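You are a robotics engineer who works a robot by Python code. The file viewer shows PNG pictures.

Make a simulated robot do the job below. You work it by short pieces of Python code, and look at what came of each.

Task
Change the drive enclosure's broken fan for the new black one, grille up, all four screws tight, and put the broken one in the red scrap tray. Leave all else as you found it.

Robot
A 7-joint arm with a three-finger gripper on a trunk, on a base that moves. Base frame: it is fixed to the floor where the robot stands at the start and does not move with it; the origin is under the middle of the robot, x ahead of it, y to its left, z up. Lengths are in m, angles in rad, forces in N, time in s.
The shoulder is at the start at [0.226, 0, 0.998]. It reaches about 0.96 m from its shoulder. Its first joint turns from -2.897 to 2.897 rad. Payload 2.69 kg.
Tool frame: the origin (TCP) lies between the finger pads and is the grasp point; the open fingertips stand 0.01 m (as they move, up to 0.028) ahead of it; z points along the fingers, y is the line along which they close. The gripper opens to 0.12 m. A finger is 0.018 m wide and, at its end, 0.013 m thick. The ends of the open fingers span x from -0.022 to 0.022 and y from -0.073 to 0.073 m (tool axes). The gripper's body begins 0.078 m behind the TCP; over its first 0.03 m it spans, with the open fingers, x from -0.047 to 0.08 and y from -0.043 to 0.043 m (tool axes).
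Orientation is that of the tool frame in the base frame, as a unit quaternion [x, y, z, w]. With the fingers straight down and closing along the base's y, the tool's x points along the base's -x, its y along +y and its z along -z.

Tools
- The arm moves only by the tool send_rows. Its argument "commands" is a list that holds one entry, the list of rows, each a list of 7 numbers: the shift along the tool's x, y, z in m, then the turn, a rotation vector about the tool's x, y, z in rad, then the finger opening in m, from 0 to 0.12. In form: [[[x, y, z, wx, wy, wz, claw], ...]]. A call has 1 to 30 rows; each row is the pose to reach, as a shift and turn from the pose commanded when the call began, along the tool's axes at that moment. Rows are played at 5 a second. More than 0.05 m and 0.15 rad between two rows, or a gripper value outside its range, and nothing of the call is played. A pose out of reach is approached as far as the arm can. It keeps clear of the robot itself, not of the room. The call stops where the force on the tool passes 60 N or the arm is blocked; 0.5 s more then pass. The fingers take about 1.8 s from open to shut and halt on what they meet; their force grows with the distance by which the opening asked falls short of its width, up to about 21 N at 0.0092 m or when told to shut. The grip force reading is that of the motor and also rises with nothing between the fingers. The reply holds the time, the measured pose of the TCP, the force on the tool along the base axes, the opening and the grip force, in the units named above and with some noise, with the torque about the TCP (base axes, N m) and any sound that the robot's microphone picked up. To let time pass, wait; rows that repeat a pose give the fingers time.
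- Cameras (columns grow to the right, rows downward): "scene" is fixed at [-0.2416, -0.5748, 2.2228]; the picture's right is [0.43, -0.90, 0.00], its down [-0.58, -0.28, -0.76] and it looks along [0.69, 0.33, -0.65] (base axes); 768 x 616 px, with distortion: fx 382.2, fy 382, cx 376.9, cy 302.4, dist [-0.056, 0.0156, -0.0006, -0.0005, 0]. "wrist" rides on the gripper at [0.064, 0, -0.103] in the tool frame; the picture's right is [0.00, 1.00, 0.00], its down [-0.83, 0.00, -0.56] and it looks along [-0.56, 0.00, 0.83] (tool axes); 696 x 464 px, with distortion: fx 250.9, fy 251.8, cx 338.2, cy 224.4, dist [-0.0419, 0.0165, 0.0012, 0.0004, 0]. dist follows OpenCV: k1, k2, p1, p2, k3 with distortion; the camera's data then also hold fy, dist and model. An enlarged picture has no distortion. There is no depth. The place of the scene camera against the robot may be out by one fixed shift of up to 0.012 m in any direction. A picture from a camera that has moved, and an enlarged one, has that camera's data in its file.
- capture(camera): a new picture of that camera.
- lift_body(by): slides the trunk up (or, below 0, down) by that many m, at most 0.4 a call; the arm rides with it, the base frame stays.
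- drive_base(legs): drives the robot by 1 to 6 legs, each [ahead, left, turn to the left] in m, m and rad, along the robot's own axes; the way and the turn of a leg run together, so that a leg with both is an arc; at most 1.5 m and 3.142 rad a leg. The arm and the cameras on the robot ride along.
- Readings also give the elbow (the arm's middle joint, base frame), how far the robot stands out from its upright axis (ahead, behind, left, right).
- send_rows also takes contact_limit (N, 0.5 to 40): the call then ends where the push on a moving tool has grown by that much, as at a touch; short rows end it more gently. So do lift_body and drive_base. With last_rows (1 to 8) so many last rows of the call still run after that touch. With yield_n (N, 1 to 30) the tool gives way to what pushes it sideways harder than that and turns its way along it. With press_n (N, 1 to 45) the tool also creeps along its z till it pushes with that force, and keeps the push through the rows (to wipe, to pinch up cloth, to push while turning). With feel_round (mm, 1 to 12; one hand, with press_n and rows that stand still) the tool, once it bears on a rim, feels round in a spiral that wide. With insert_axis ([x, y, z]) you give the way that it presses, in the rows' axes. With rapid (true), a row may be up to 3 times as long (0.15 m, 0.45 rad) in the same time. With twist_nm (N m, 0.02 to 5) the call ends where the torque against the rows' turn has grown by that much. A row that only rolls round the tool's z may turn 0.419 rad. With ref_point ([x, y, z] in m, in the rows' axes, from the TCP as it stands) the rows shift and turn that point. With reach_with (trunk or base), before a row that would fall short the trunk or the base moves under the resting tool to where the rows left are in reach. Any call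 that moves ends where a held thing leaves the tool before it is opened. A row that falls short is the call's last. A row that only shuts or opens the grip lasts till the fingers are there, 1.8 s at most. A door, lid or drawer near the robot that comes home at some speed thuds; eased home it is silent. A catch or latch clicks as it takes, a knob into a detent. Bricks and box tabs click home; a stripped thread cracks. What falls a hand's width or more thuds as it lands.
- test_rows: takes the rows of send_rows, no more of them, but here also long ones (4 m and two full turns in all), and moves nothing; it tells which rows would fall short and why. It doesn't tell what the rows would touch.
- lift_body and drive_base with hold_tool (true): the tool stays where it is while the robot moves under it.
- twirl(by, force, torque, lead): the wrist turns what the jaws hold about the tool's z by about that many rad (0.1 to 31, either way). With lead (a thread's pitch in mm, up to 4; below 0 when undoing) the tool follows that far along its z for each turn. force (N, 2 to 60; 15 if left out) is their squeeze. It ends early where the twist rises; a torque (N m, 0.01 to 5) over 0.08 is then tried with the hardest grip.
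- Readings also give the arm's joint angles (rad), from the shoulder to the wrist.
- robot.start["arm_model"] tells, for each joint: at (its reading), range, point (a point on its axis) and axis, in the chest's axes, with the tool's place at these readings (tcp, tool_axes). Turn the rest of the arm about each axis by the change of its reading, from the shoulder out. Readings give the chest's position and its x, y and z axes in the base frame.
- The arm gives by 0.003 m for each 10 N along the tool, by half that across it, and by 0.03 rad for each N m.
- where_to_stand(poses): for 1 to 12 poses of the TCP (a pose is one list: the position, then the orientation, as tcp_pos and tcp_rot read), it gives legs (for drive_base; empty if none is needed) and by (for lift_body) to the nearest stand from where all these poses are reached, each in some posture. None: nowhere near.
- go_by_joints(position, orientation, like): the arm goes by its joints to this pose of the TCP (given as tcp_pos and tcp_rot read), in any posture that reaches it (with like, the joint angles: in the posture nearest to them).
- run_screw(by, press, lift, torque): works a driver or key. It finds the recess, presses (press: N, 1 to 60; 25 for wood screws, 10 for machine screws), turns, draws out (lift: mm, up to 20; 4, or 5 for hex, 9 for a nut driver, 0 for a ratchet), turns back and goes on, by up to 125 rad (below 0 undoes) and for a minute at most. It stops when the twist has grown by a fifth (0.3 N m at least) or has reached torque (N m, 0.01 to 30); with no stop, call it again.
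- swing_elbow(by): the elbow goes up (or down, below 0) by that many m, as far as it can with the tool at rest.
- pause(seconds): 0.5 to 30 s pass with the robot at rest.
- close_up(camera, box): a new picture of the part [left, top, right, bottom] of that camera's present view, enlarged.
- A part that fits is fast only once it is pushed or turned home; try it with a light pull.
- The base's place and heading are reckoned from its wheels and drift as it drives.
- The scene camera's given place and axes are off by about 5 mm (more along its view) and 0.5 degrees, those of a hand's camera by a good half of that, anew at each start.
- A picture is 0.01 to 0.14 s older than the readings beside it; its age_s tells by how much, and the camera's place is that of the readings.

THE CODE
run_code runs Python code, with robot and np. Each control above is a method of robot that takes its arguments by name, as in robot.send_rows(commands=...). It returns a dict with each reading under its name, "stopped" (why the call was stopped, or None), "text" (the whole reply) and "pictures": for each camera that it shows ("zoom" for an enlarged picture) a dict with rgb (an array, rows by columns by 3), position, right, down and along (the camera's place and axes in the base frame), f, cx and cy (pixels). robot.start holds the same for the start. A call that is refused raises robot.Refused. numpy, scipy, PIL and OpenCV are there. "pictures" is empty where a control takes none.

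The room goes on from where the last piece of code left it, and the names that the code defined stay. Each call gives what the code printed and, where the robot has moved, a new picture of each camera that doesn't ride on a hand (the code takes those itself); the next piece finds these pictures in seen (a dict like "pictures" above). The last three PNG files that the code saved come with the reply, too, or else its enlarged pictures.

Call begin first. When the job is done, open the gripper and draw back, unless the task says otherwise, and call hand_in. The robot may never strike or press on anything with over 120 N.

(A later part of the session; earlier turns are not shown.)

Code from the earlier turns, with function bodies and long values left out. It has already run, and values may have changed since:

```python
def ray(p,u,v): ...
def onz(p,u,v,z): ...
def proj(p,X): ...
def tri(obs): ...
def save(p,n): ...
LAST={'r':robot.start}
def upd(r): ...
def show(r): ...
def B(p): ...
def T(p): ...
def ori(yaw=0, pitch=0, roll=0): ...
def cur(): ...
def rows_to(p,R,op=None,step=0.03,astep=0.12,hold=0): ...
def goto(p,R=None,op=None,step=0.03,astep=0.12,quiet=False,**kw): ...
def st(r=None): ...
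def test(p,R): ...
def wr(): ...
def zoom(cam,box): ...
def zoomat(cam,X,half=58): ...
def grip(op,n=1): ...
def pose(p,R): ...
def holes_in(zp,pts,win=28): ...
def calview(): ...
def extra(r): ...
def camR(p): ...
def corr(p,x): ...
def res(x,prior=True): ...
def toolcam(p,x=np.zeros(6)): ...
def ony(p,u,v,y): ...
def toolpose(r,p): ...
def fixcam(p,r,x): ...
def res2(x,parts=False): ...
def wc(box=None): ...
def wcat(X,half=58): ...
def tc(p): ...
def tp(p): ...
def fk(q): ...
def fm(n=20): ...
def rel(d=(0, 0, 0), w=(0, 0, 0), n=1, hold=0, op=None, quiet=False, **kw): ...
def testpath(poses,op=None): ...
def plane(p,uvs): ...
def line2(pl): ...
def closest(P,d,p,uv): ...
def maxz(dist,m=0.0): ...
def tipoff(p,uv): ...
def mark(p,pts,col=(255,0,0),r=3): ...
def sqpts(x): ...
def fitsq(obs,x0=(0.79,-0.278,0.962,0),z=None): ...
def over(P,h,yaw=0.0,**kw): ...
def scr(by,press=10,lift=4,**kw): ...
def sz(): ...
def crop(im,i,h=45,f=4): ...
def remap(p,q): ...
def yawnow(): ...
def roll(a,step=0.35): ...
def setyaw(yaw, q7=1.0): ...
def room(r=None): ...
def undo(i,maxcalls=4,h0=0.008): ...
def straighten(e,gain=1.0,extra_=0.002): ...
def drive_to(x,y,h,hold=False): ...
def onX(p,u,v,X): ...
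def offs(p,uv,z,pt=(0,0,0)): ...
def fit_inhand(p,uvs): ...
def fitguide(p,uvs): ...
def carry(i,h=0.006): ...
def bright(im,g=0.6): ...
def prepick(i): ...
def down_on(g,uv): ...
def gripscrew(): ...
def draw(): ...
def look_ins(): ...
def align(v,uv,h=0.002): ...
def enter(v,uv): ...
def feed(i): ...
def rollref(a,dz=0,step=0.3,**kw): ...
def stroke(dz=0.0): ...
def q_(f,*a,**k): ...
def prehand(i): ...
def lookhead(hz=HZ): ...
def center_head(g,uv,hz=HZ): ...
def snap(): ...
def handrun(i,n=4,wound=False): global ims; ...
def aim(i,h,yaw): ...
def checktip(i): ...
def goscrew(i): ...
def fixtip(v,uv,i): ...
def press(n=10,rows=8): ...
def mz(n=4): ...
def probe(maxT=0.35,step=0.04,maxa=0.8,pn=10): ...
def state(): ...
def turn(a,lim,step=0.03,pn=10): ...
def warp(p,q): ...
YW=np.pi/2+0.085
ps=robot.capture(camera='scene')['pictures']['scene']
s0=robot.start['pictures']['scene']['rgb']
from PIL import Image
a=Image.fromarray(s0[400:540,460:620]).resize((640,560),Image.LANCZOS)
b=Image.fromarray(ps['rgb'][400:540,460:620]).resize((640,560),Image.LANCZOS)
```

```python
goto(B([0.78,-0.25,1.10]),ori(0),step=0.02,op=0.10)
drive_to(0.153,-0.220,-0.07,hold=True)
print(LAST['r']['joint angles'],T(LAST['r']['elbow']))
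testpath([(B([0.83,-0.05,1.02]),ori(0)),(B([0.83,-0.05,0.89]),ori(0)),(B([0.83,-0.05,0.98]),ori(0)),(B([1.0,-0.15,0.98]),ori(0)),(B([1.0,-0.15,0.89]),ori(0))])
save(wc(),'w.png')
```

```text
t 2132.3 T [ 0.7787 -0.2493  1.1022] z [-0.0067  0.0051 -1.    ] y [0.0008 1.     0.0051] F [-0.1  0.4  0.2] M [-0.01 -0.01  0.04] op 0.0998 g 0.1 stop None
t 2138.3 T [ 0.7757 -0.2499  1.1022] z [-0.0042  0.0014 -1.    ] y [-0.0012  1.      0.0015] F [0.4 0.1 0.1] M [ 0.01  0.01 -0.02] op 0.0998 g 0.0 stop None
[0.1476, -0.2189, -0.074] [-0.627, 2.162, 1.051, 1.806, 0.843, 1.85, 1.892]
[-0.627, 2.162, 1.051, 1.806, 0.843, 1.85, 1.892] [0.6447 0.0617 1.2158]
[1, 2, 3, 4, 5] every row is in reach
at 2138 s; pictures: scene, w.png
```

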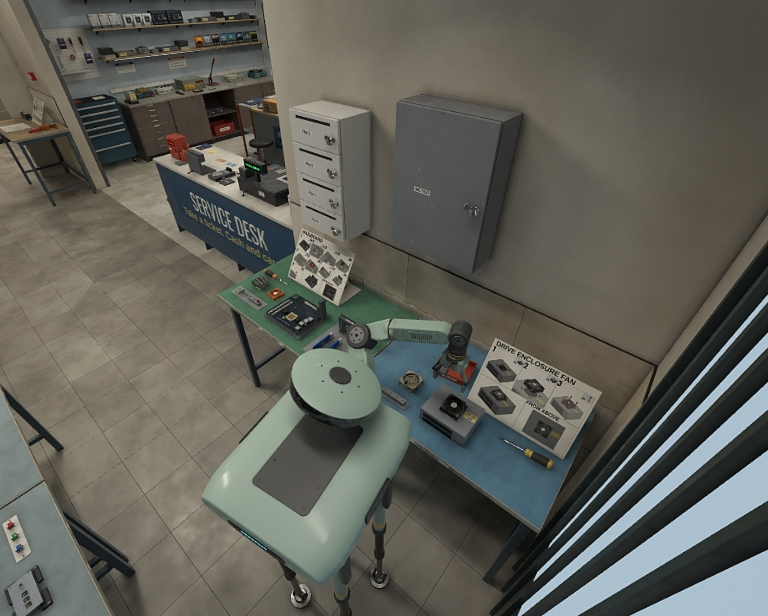

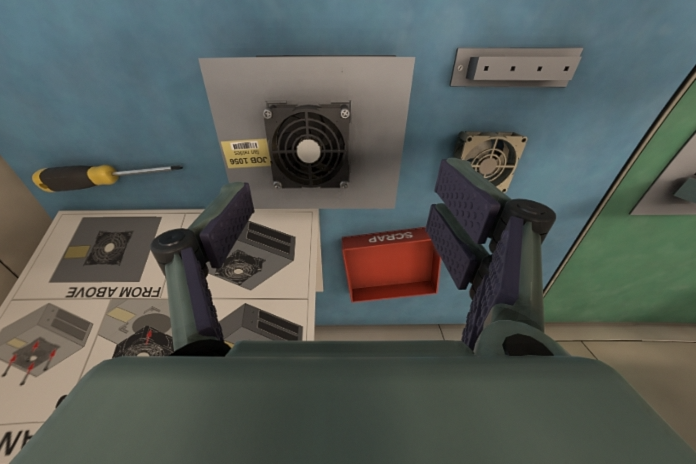

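```python
goto(B([0.93,-0.15,1.06]),ori(0),step=0.02)
pa=wcat(B([1.0,-0.15,0.88]),130);save(pa,'ta.png')
goto(B([1.02,-0.13,1.04]),ori(0),step=0.02)
pb=wcat(B([1.0,-0.15,0.88]),160);save(pb,'tb.png')
```

```text
t 2140.7 T [ 0.9306 -0.1501  1.0594] z [-0.0065  0.0032 -1.    ] y [-0.0012  1.      0.0032] F [ 0.3 -0.8  0. ] M [0.02 0.01 0.01] op 0.0998 g 0.1 stop None
t 2142.2 T [ 1.0192 -0.1302  1.0401] z [-0.0014 -0.0042 -1.    ] y [-0.0012  1.     -0.0042] F [ 0.9 -0.5 -0.6] M [-0.01  0.01  0.04] op 0.0998 g 0.0 stop None
at 2142 s; pictures: scene, ta.png, tb.png
```

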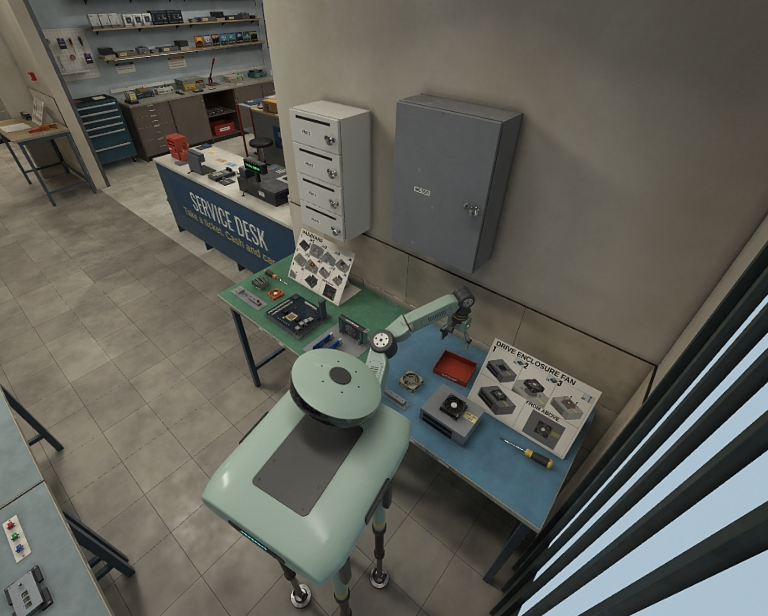

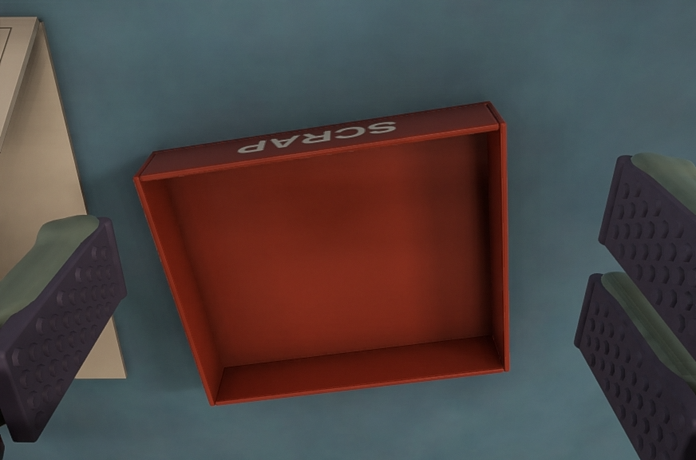

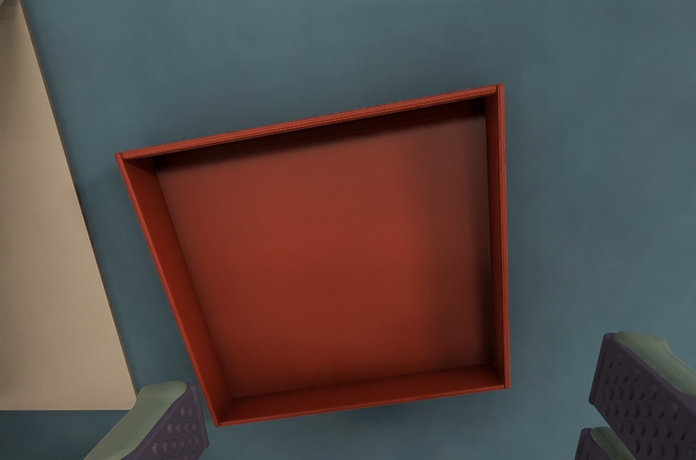

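```python
A=[(135,177),(506,123),(510,370),(211,405)];Bq=[(115,154),(503,85),(510,387),(217,426)]
def tri2(p1,uv1,p2,uv2):
    o1,d1=ray(p1,*uv1);o2,d2=ray(p2,*uv2);d1=d1/np.linalg.norm(d1);d2=d2/np.linalg.norm(d2)
    s=np.linalg.lstsq(np.c_[d1,-d2],o2-o1,rcond=None)[0];a=o1+d1*s[0];b=o2+d2*s[1];return (a+b)/2,np.linalg.norm(a-b)
C=[]
for a,b in zip(A,Bq):
    X,e=tri2(pa,a,pb,b);C.append(T(X));print(T(X).round(4),round(e,4))
C=np.array(C);TRAY=C.mean(0);d=(C[1]-C[0])+(C[2]-C[3]);TRAY_YAW=np.arctan2(d[1],d[0])-np.pi/2
print(TRAY,TRAY_YAW,np.linalg.norm(C[1]-C[0]),np.linalg.norm(C[2]-C[1]))
print('floor',T(tri2(pa,(222,367),pb,(234,396))[0]),T(tri2(pa,(491,337),pb,(493,365))[0]))
goto(B([0.86,-0.05,1.0]),ori(0),step=0.02)
pf=wcat(B([0.83,-0.05,0.88]),110);save(pf,'f.png')
```

```text
[ 0.9671 -0.2432  0.8951] 0.0015
[ 0.9438 -0.088   0.8947] 0.002
[ 1.0682 -0.0692  0.8971] 0.0017
[ 1.0925 -0.2239  0.8958] 0.0001
[ 1.0179 -0.1561  0.8957] 0.15249464301232707 0.15699936524580554 0.125793009249681
floor [ 1.089  -0.2218  0.8664] [ 1.0691 -0.0727  0.8658]
t 2144.6 T [ 0.8611 -0.0505  0.999 ] z [ 0.0102 -0.0006 -0.9999] y [-0.0012  1.     -0.0007] F [ 0.5 -0.5  0. ] M [ 0.02  0.01 -0.01] op 0.0998 g 0.1 stop None
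at 2145 s; pictures: scene, f.png
```

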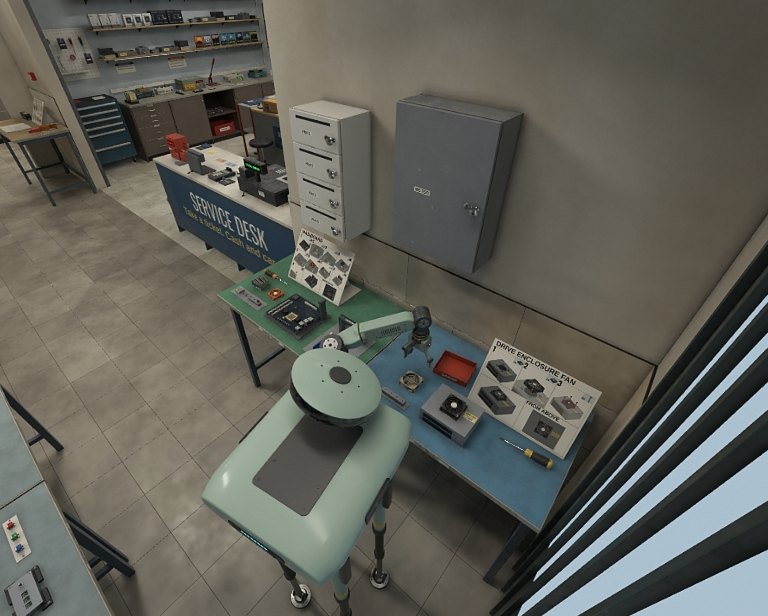

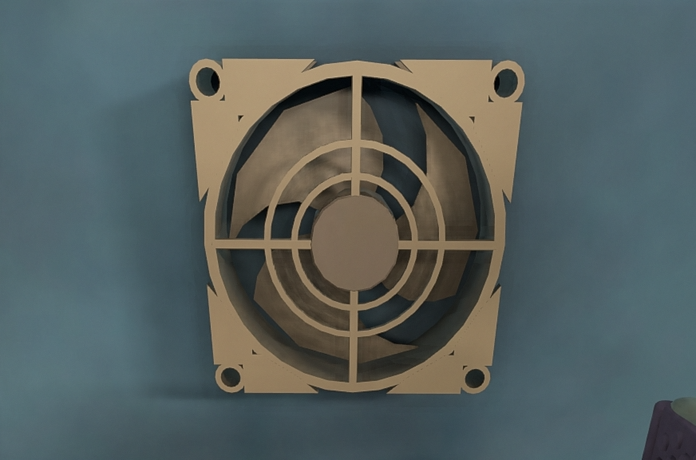

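```python
Hs=np.array([T(onz(pf,u,v,0.8835)) for u,v in [(207,81),(506,82),(474,378),(230,376)]])
print(Hs.round(4));FC=Hs.mean(0);d=(Hs[1]-Hs[0])+(Hs[2]-Hs[3]);FY=np.arctan2(d[1],d[0])-np.pi/2
print(FC,FY,np.linalg.norm(Hs[1]-Hs[0]),np.linalg.norm(Hs[2]-Hs[1]))
goto(B([FC[0],FC[1],0.93]),ori(FY),step=0.015,op=0.10)
goto(B([FC[0],FC[1],0.8915]),ori(FY),step=0.005,contact_limit=3)
grip(0.085,2);grip(0,3)
save(wc(),'w0.png')
rel((0,0,0.015),n=5,hold=2)
save(wc(),'w.png')
```

```text
[[ 0.7961 -0.0845  0.8835]
 [ 0.796  -0.0135  0.8835]
 [ 0.8669 -0.0138  0.8835]
 [ 0.8666 -0.0845  0.8835]]
[ 0.8314 -0.0491  0.8835] -0.0014831257164129585 0.07095886008908703 0.07085844645429008
t 2146.3 T [ 0.8289 -0.0467  0.9301] z [-0.001   0.0079 -1.    ] y [0.0068 0.9999 0.0079] F [-0.7 -0.2  0.6] M [ 0.   -0.05  0.  ] op 0.0998 g 0.1 stop None
t 2148.2 T [ 0.8349 -0.0493  0.8931] z [-0.0014 -0.0042 -1.    ] y [-0.0012  1.     -0.0042] F [-0.3 -0.6  1.1] M [-0.02 -0.05 -0.01] op 0.0998 g 0.2 stop None
t 2149.2 T [ 0.8348 -0.0494  0.8932] z [-0.0014 -0.0042 -1.    ] y [-0.0012  1.     -0.0042] F [ 0.4  0.7 -0.5] M [-0.05  0.01 -0.01] op 0.0845 g 0.0 stop None
   >> mean force: [-0.07, -0.17, 0.05]
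t 2150.4 T [ 0.8348 -0.0491  0.8935] z [-0.0017 -0.0023 -1.    ] y [-0.0012  1.     -0.0022] F [ 0.6 -0.3  2.6] M [ 0.05  0.04 -0.04] op 0.0802 g 20.9 stop None
   >> mean force: [0.59, 0.11, 1.65]
t 2151.9 T [ 0.8327 -0.0508  0.9081] z [-0.0017 -0.0023 -1.    ] y [-0.0012  1.     -0.0022] F [ 0.4 -0.3 -1.2] M [-0.01  0.01  0.01] op 0.0802 g 20.8 stop None
   >> mean force: [-0.28, 0.0, -0.61]
at 2152 s; pictures: scene, w0.png, w.png
```

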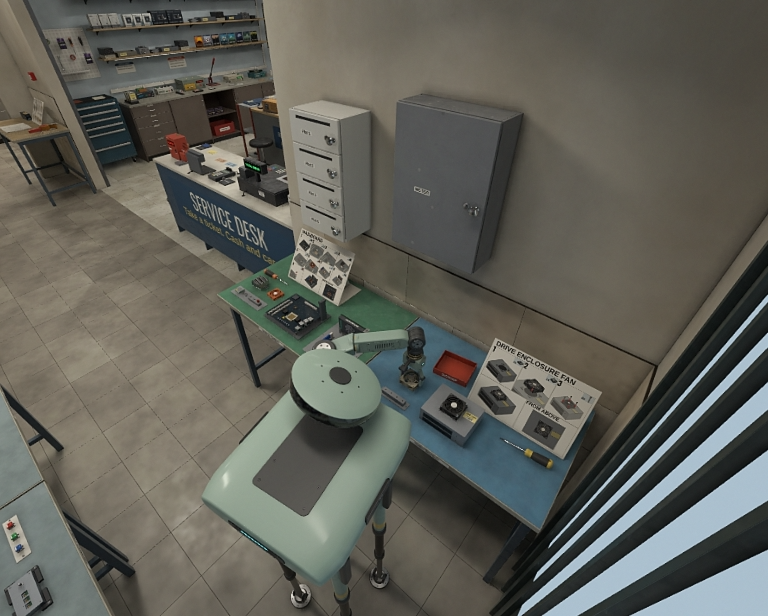

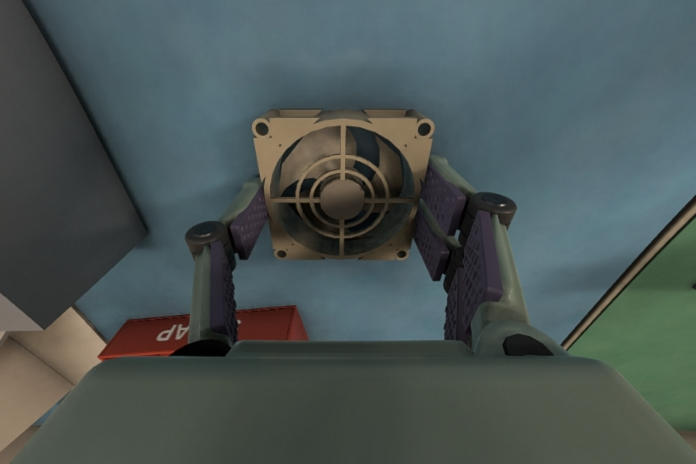

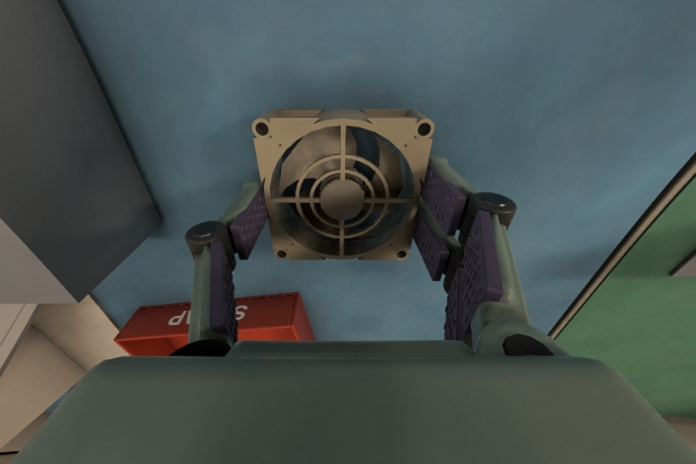

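```python
goto(B([0.833,-0.05,0.98]),ori(0),step=0.012)
tgt=np.array([TRAY[0]+0.003,TRAY[1],0.98])
goto(B(tgt),ori(TRAY_YAW),step=0.015,astep=0.05)
tgt[2]=0.945
goto(B(tgt),ori(TRAY_YAW),step=0.008)
save(wc(),'w.png')
save(zoomat('scene',B([1.0,-0.156,0.90]),50),'s.png')
print(LAST['r']['joint angles'],T(LAST['r']['elbow']))
```

```text
t 2153.6 T [ 0.8333 -0.0478  0.9791] z [-0.0014 -0.0042 -1.    ] y [-0.0012  1.     -0.0042] F [ 0.6 -0.2 -1.3] M [-0.04  0.02 -0.01] op 0.0802 g 20.8 stop None
t 2157.1 T [ 1.0206 -0.1587  0.98  ] z [ 0.0039  0.0008 -1.    ] y [-0.1454  0.9894  0.0002] F [ 0.8 -0.7 -0.5] M [-0.02 -0.01  0.01] op 0.0802 g 21.2 stop None
t 2158.5 T [ 1.0209 -0.1552  0.9443] z [-0.0035 -0.0028 -1.    ] y [-0.1553  0.9879 -0.0022] F [ 0.5 -0.6 -0.5] M [ 0.02 -0.01  0.02] op 0.0802 g 21.0 stop None
[-0.421, 1.881, 1.497, 1.262, 1.29, 1.73, 2.307] [0.7214 0.0389 1.113 ]
at 2159 s; pictures: scene, w.png, s.png
```

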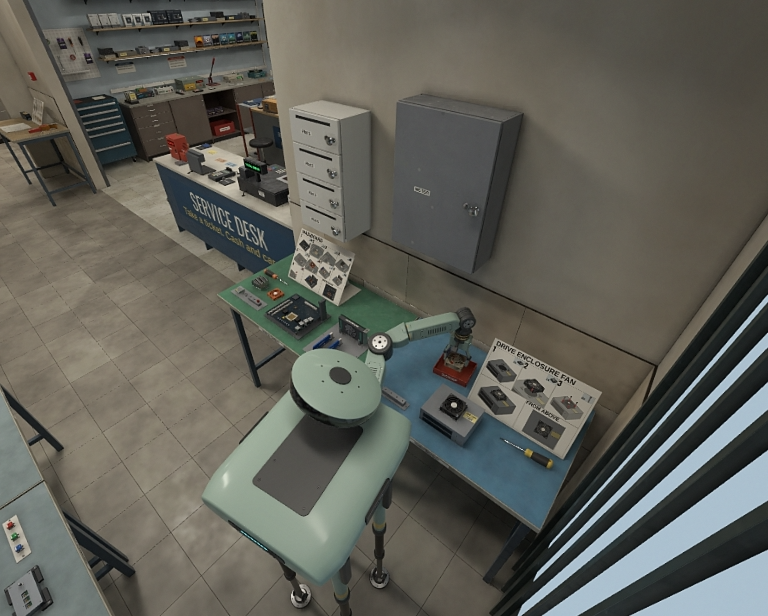

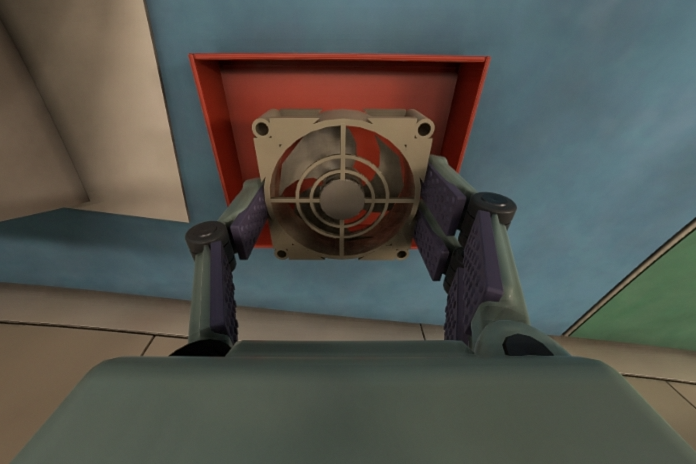

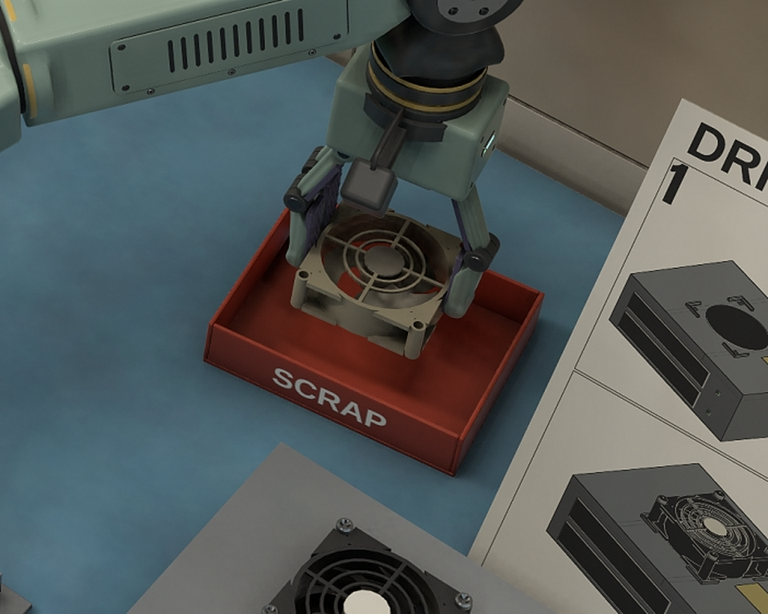

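```python
r=rel((0,0,-0.032),n=8,contact_limit=3)
if not r['stopped']:
    r=rel((0,0,-0.021),n=14,contact_limit=2.5)
save(wc(),'w.png')
save(zoomat('scene',B([1.0,-0.156,0.90]),50),'s.png')
```

```text
t 2160.5 T [ 1.0202 -0.155   0.9123] z [-0.0035 -0.0028 -1.    ] y [-0.1553  0.9879 -0.0022] F [ 0.1  0.2 -0.7] M [ 0.02 -0.    0.  ] op 0.0802 g 20.8 stop None
t 2163.7 T [ 1.0218 -0.1549  0.8957] z [-0.0031 -0.0048 -1.    ] y [-0.1553  0.9879 -0.0042] F [0.1 0.7 0.6] M [-0.03 -0.02 -0.01] op 0.0802 g 20.9 stop stopped in row 13: the force on the tool changed by as much as was asked; the commanded pose now lies on the row's line, as far along as the tool got
   >> stopped in row 13: the force on the tool changed by as much as was asked; the commanded pose now lies on the row's line, as far along as the tool got
at 2164 s; pictures: scene, w.png, s.png
```

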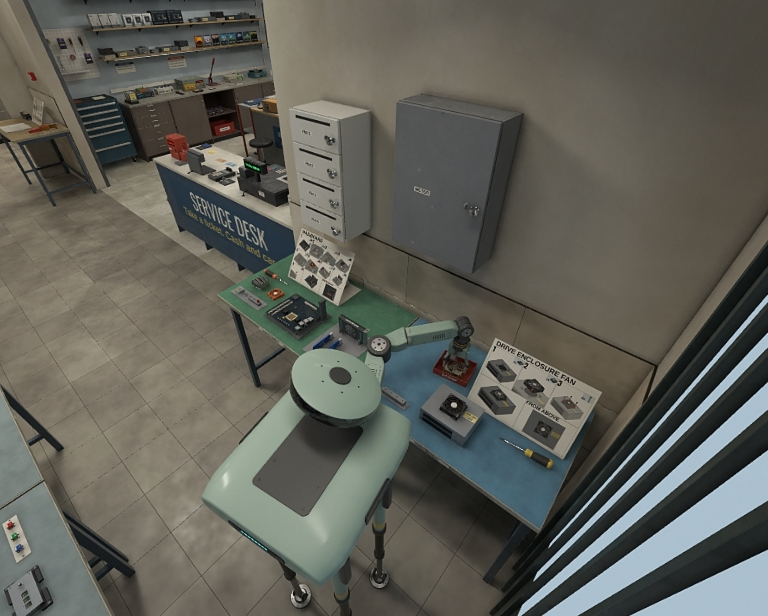

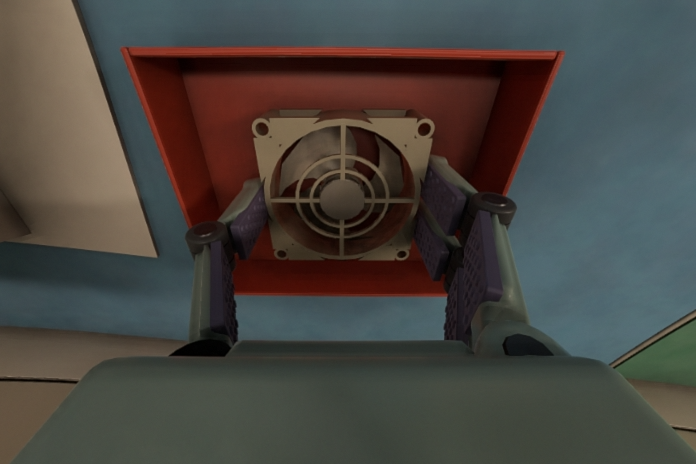

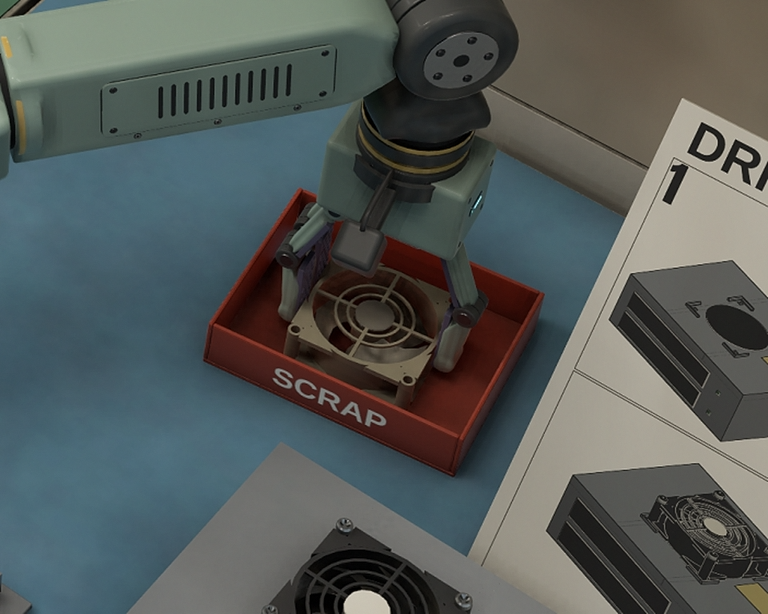

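```python
grip(0.094,3)
rel((0,0,0.03),n=6)
rel((0,0,0.09),n=6)
save(wc(),'w0.png')
goto(B([0.90,-0.17,1.07]),ori(0),step=0.02,op=0.11)
goto(B([0.80,-0.29,1.06]),ori(0),step=0.02)
pn=wcat(B([0.795,-0.285,0.957]),90);save(pn,'n.png')
goto(B([0.74,-0.15,1.15]),ori(0),step=0.02,op=0.12)
save(zoomat('scene',B([0.88,-0.25,0.90]),70),'s.png')
```

```text
t 2164.6 T [ 1.0218 -0.1549  0.8957] z [-0.0031 -0.0048 -1.    ] y [-0.1553  0.9879 -0.0042] F [ 0.1 -1.  -0.1] M [ 0.01 -0.01 -0.01] op 0.0936 g 0.2 stop None
   >> mean force: [0.06, -0.21, 0.16]
t 2166.3 T [ 1.0209 -0.1556  0.9277] z [-0.0031 -0.0048 -1.    ] y [-0.1553  0.9879 -0.0042] F [ 0.6 -0.2  0.6] M [-0.    0.01 -0.01] op 0.0936 g 0.1 stop None
t 2167.9 T [ 1.0223 -0.1548  1.0149] z [-0.0031 -0.0048 -1.    ] y [-0.1553  0.9879 -0.0042] F [0.2 1.1 0.4] M [ 0.03 -0.02  0.  ] op 0.0936 g 0.1 stop None
t 2169.7 T [ 0.8989 -0.1708  1.0698] z [ 0.0026  0.0104 -0.9999] y [-0.0012  0.9999  0.0104] F [-0.2  0.8  0.6] M [-0.01 -0.02 -0.01] op 0.1094 g 0.1 stop None
t 2171.7 T [ 0.7997 -0.2896  1.061 ] z [-0.002  -0.0003 -1.    ] y [-0.0032  1.     -0.0003] F [ 0.4 -0.4 -0.2] M [ 0.    0.   -0.04] op 0.1094 g 0.0 stop None
t 2174.0 T [ 0.7419 -0.1499  1.1512] z [ 0.001  -0.0079 -1.    ] y [ 0.009   0.9999 -0.0079] F [-0.1  0.1  0.1] M [-0.02  0.03 -0.02] op 0.1195 g 0.0 stop None
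at 2174 s; pictures: scene, w0.png, n.png, s.png
```

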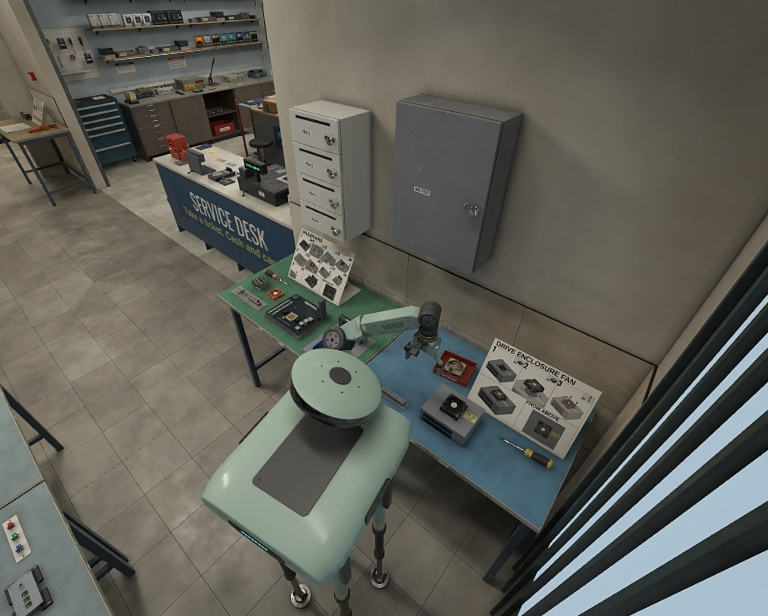

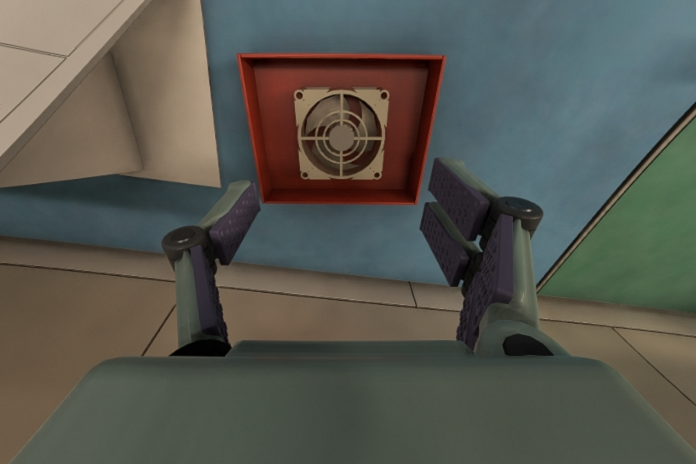

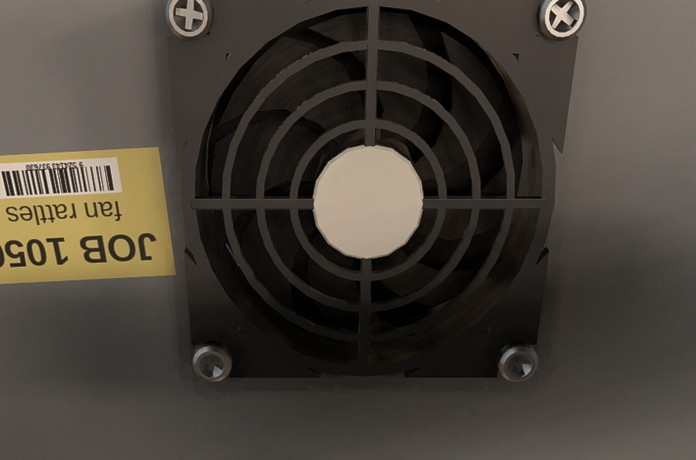

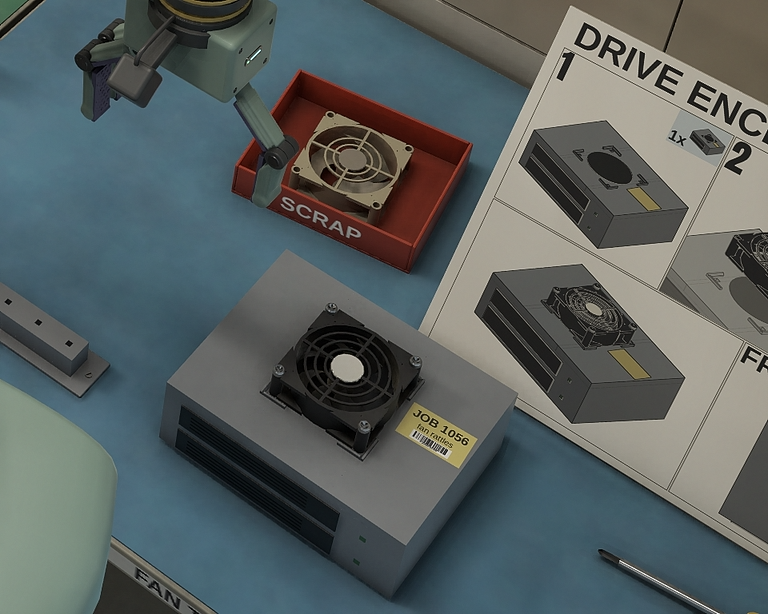

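```python
drive_to(0.0,-0.16,-0.07)
print(LAST['r']['joint angles'])
ps=robot.capture(camera='scene')['pictures']['scene']
a=Image.fromarray(s0[220:540,210:620]).resize((820,640),Image.LANCZOS);b=Image.fromarray(ps['rgb'][220:540,210:620]).resize((820,640),Image.LANCZOS)
Image.fromarray(np.hstack([np.array(a),np.array(b)])).save('cmp.png')
save(zoomat('scene',B([0.79,-0.28,0.95]),25),'s.png')
save(wc(),'w.png')
```

```text
t 2175.7 T [ 0.5851 -0.1344  1.1513] z [-0.0012 -0.0062 -1.    ] y [ 0.0067  1.     -0.0062] F [0.8 0.3 0.3] M [-0.    0.01 -0.02] op 0.1195 g 0.0 stop None
[0.0039, -0.1618, -0.07] [-0.897, 2.115, 0.834, 1.813, 0.777, 2.014, 2.025]
[-0.897, 2.115, 0.834, 1.813, 0.777, 2.014, 2.025]
at 2176 s; pictures: scene, cmp.png, s.png, w.png
```

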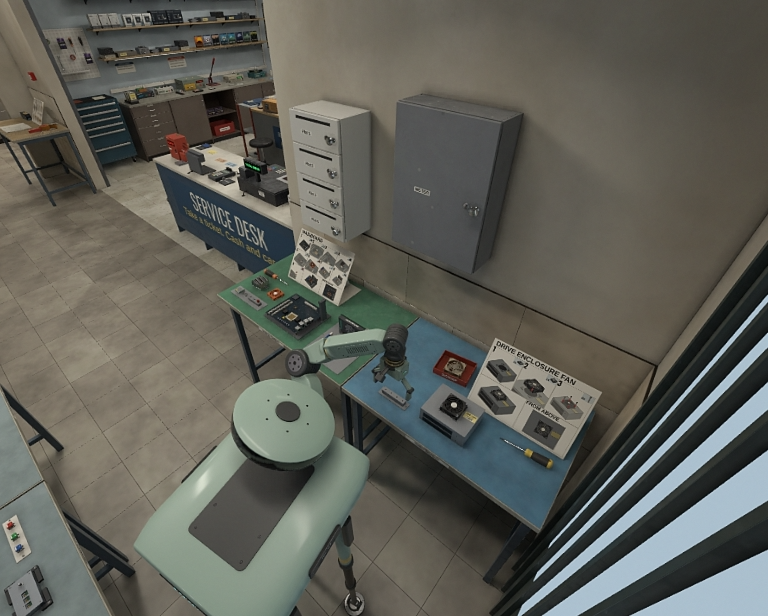

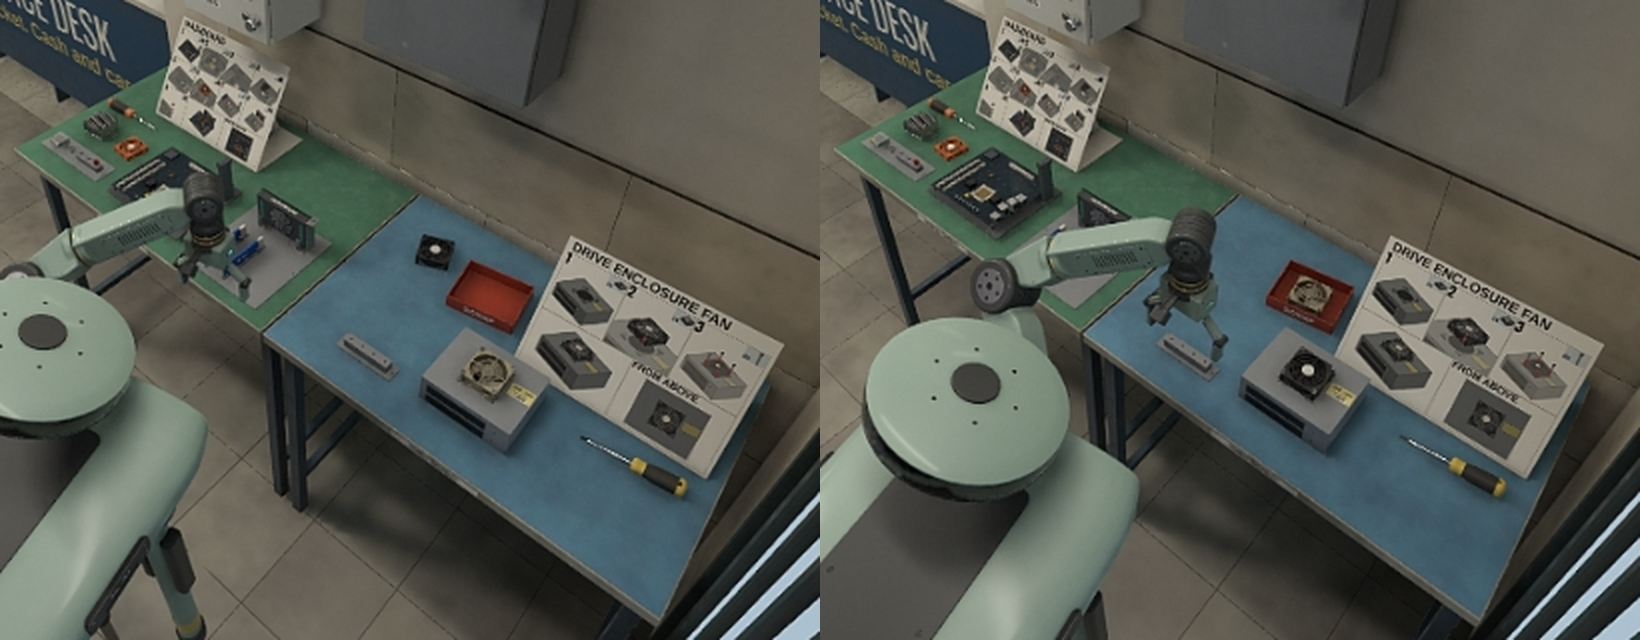

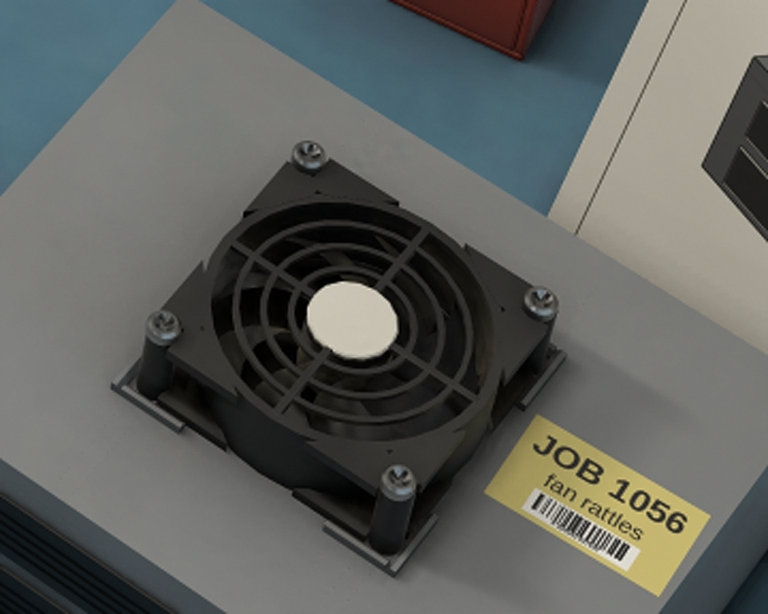

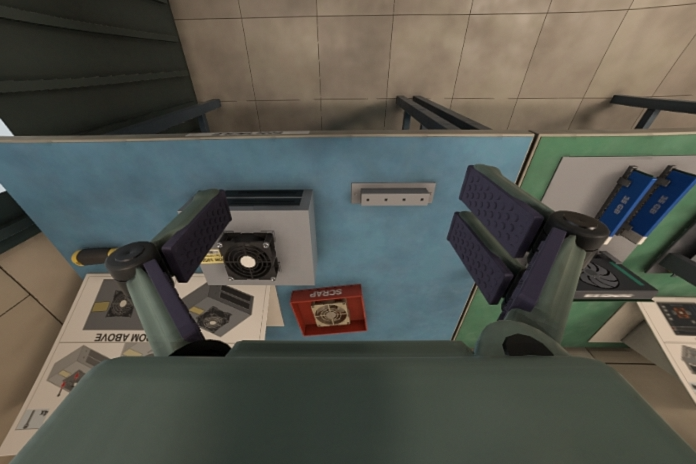

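```python
save(zoomat('scene',B([0.623,-0.28,0.85]),35),'s.png')
save(zoomat('scene',B([0.99,-0.52,0.98]),75),'s2.png')
```

```text
at 2176 s; pictures: s.png, s2.png
```

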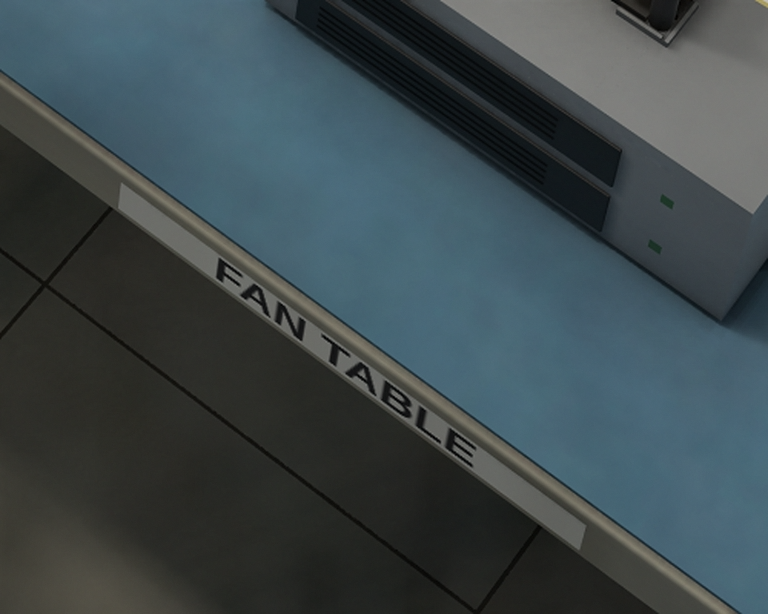

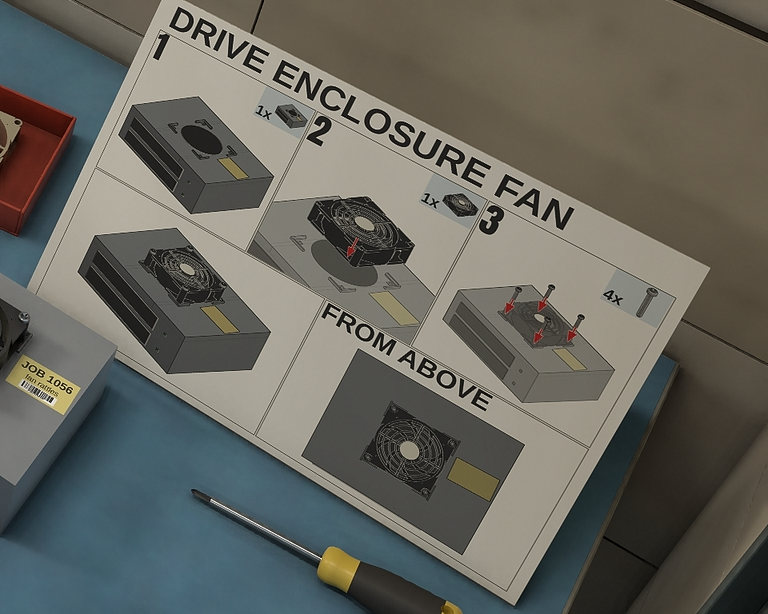

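Request:
hand_in()

```text
Handed in.
```

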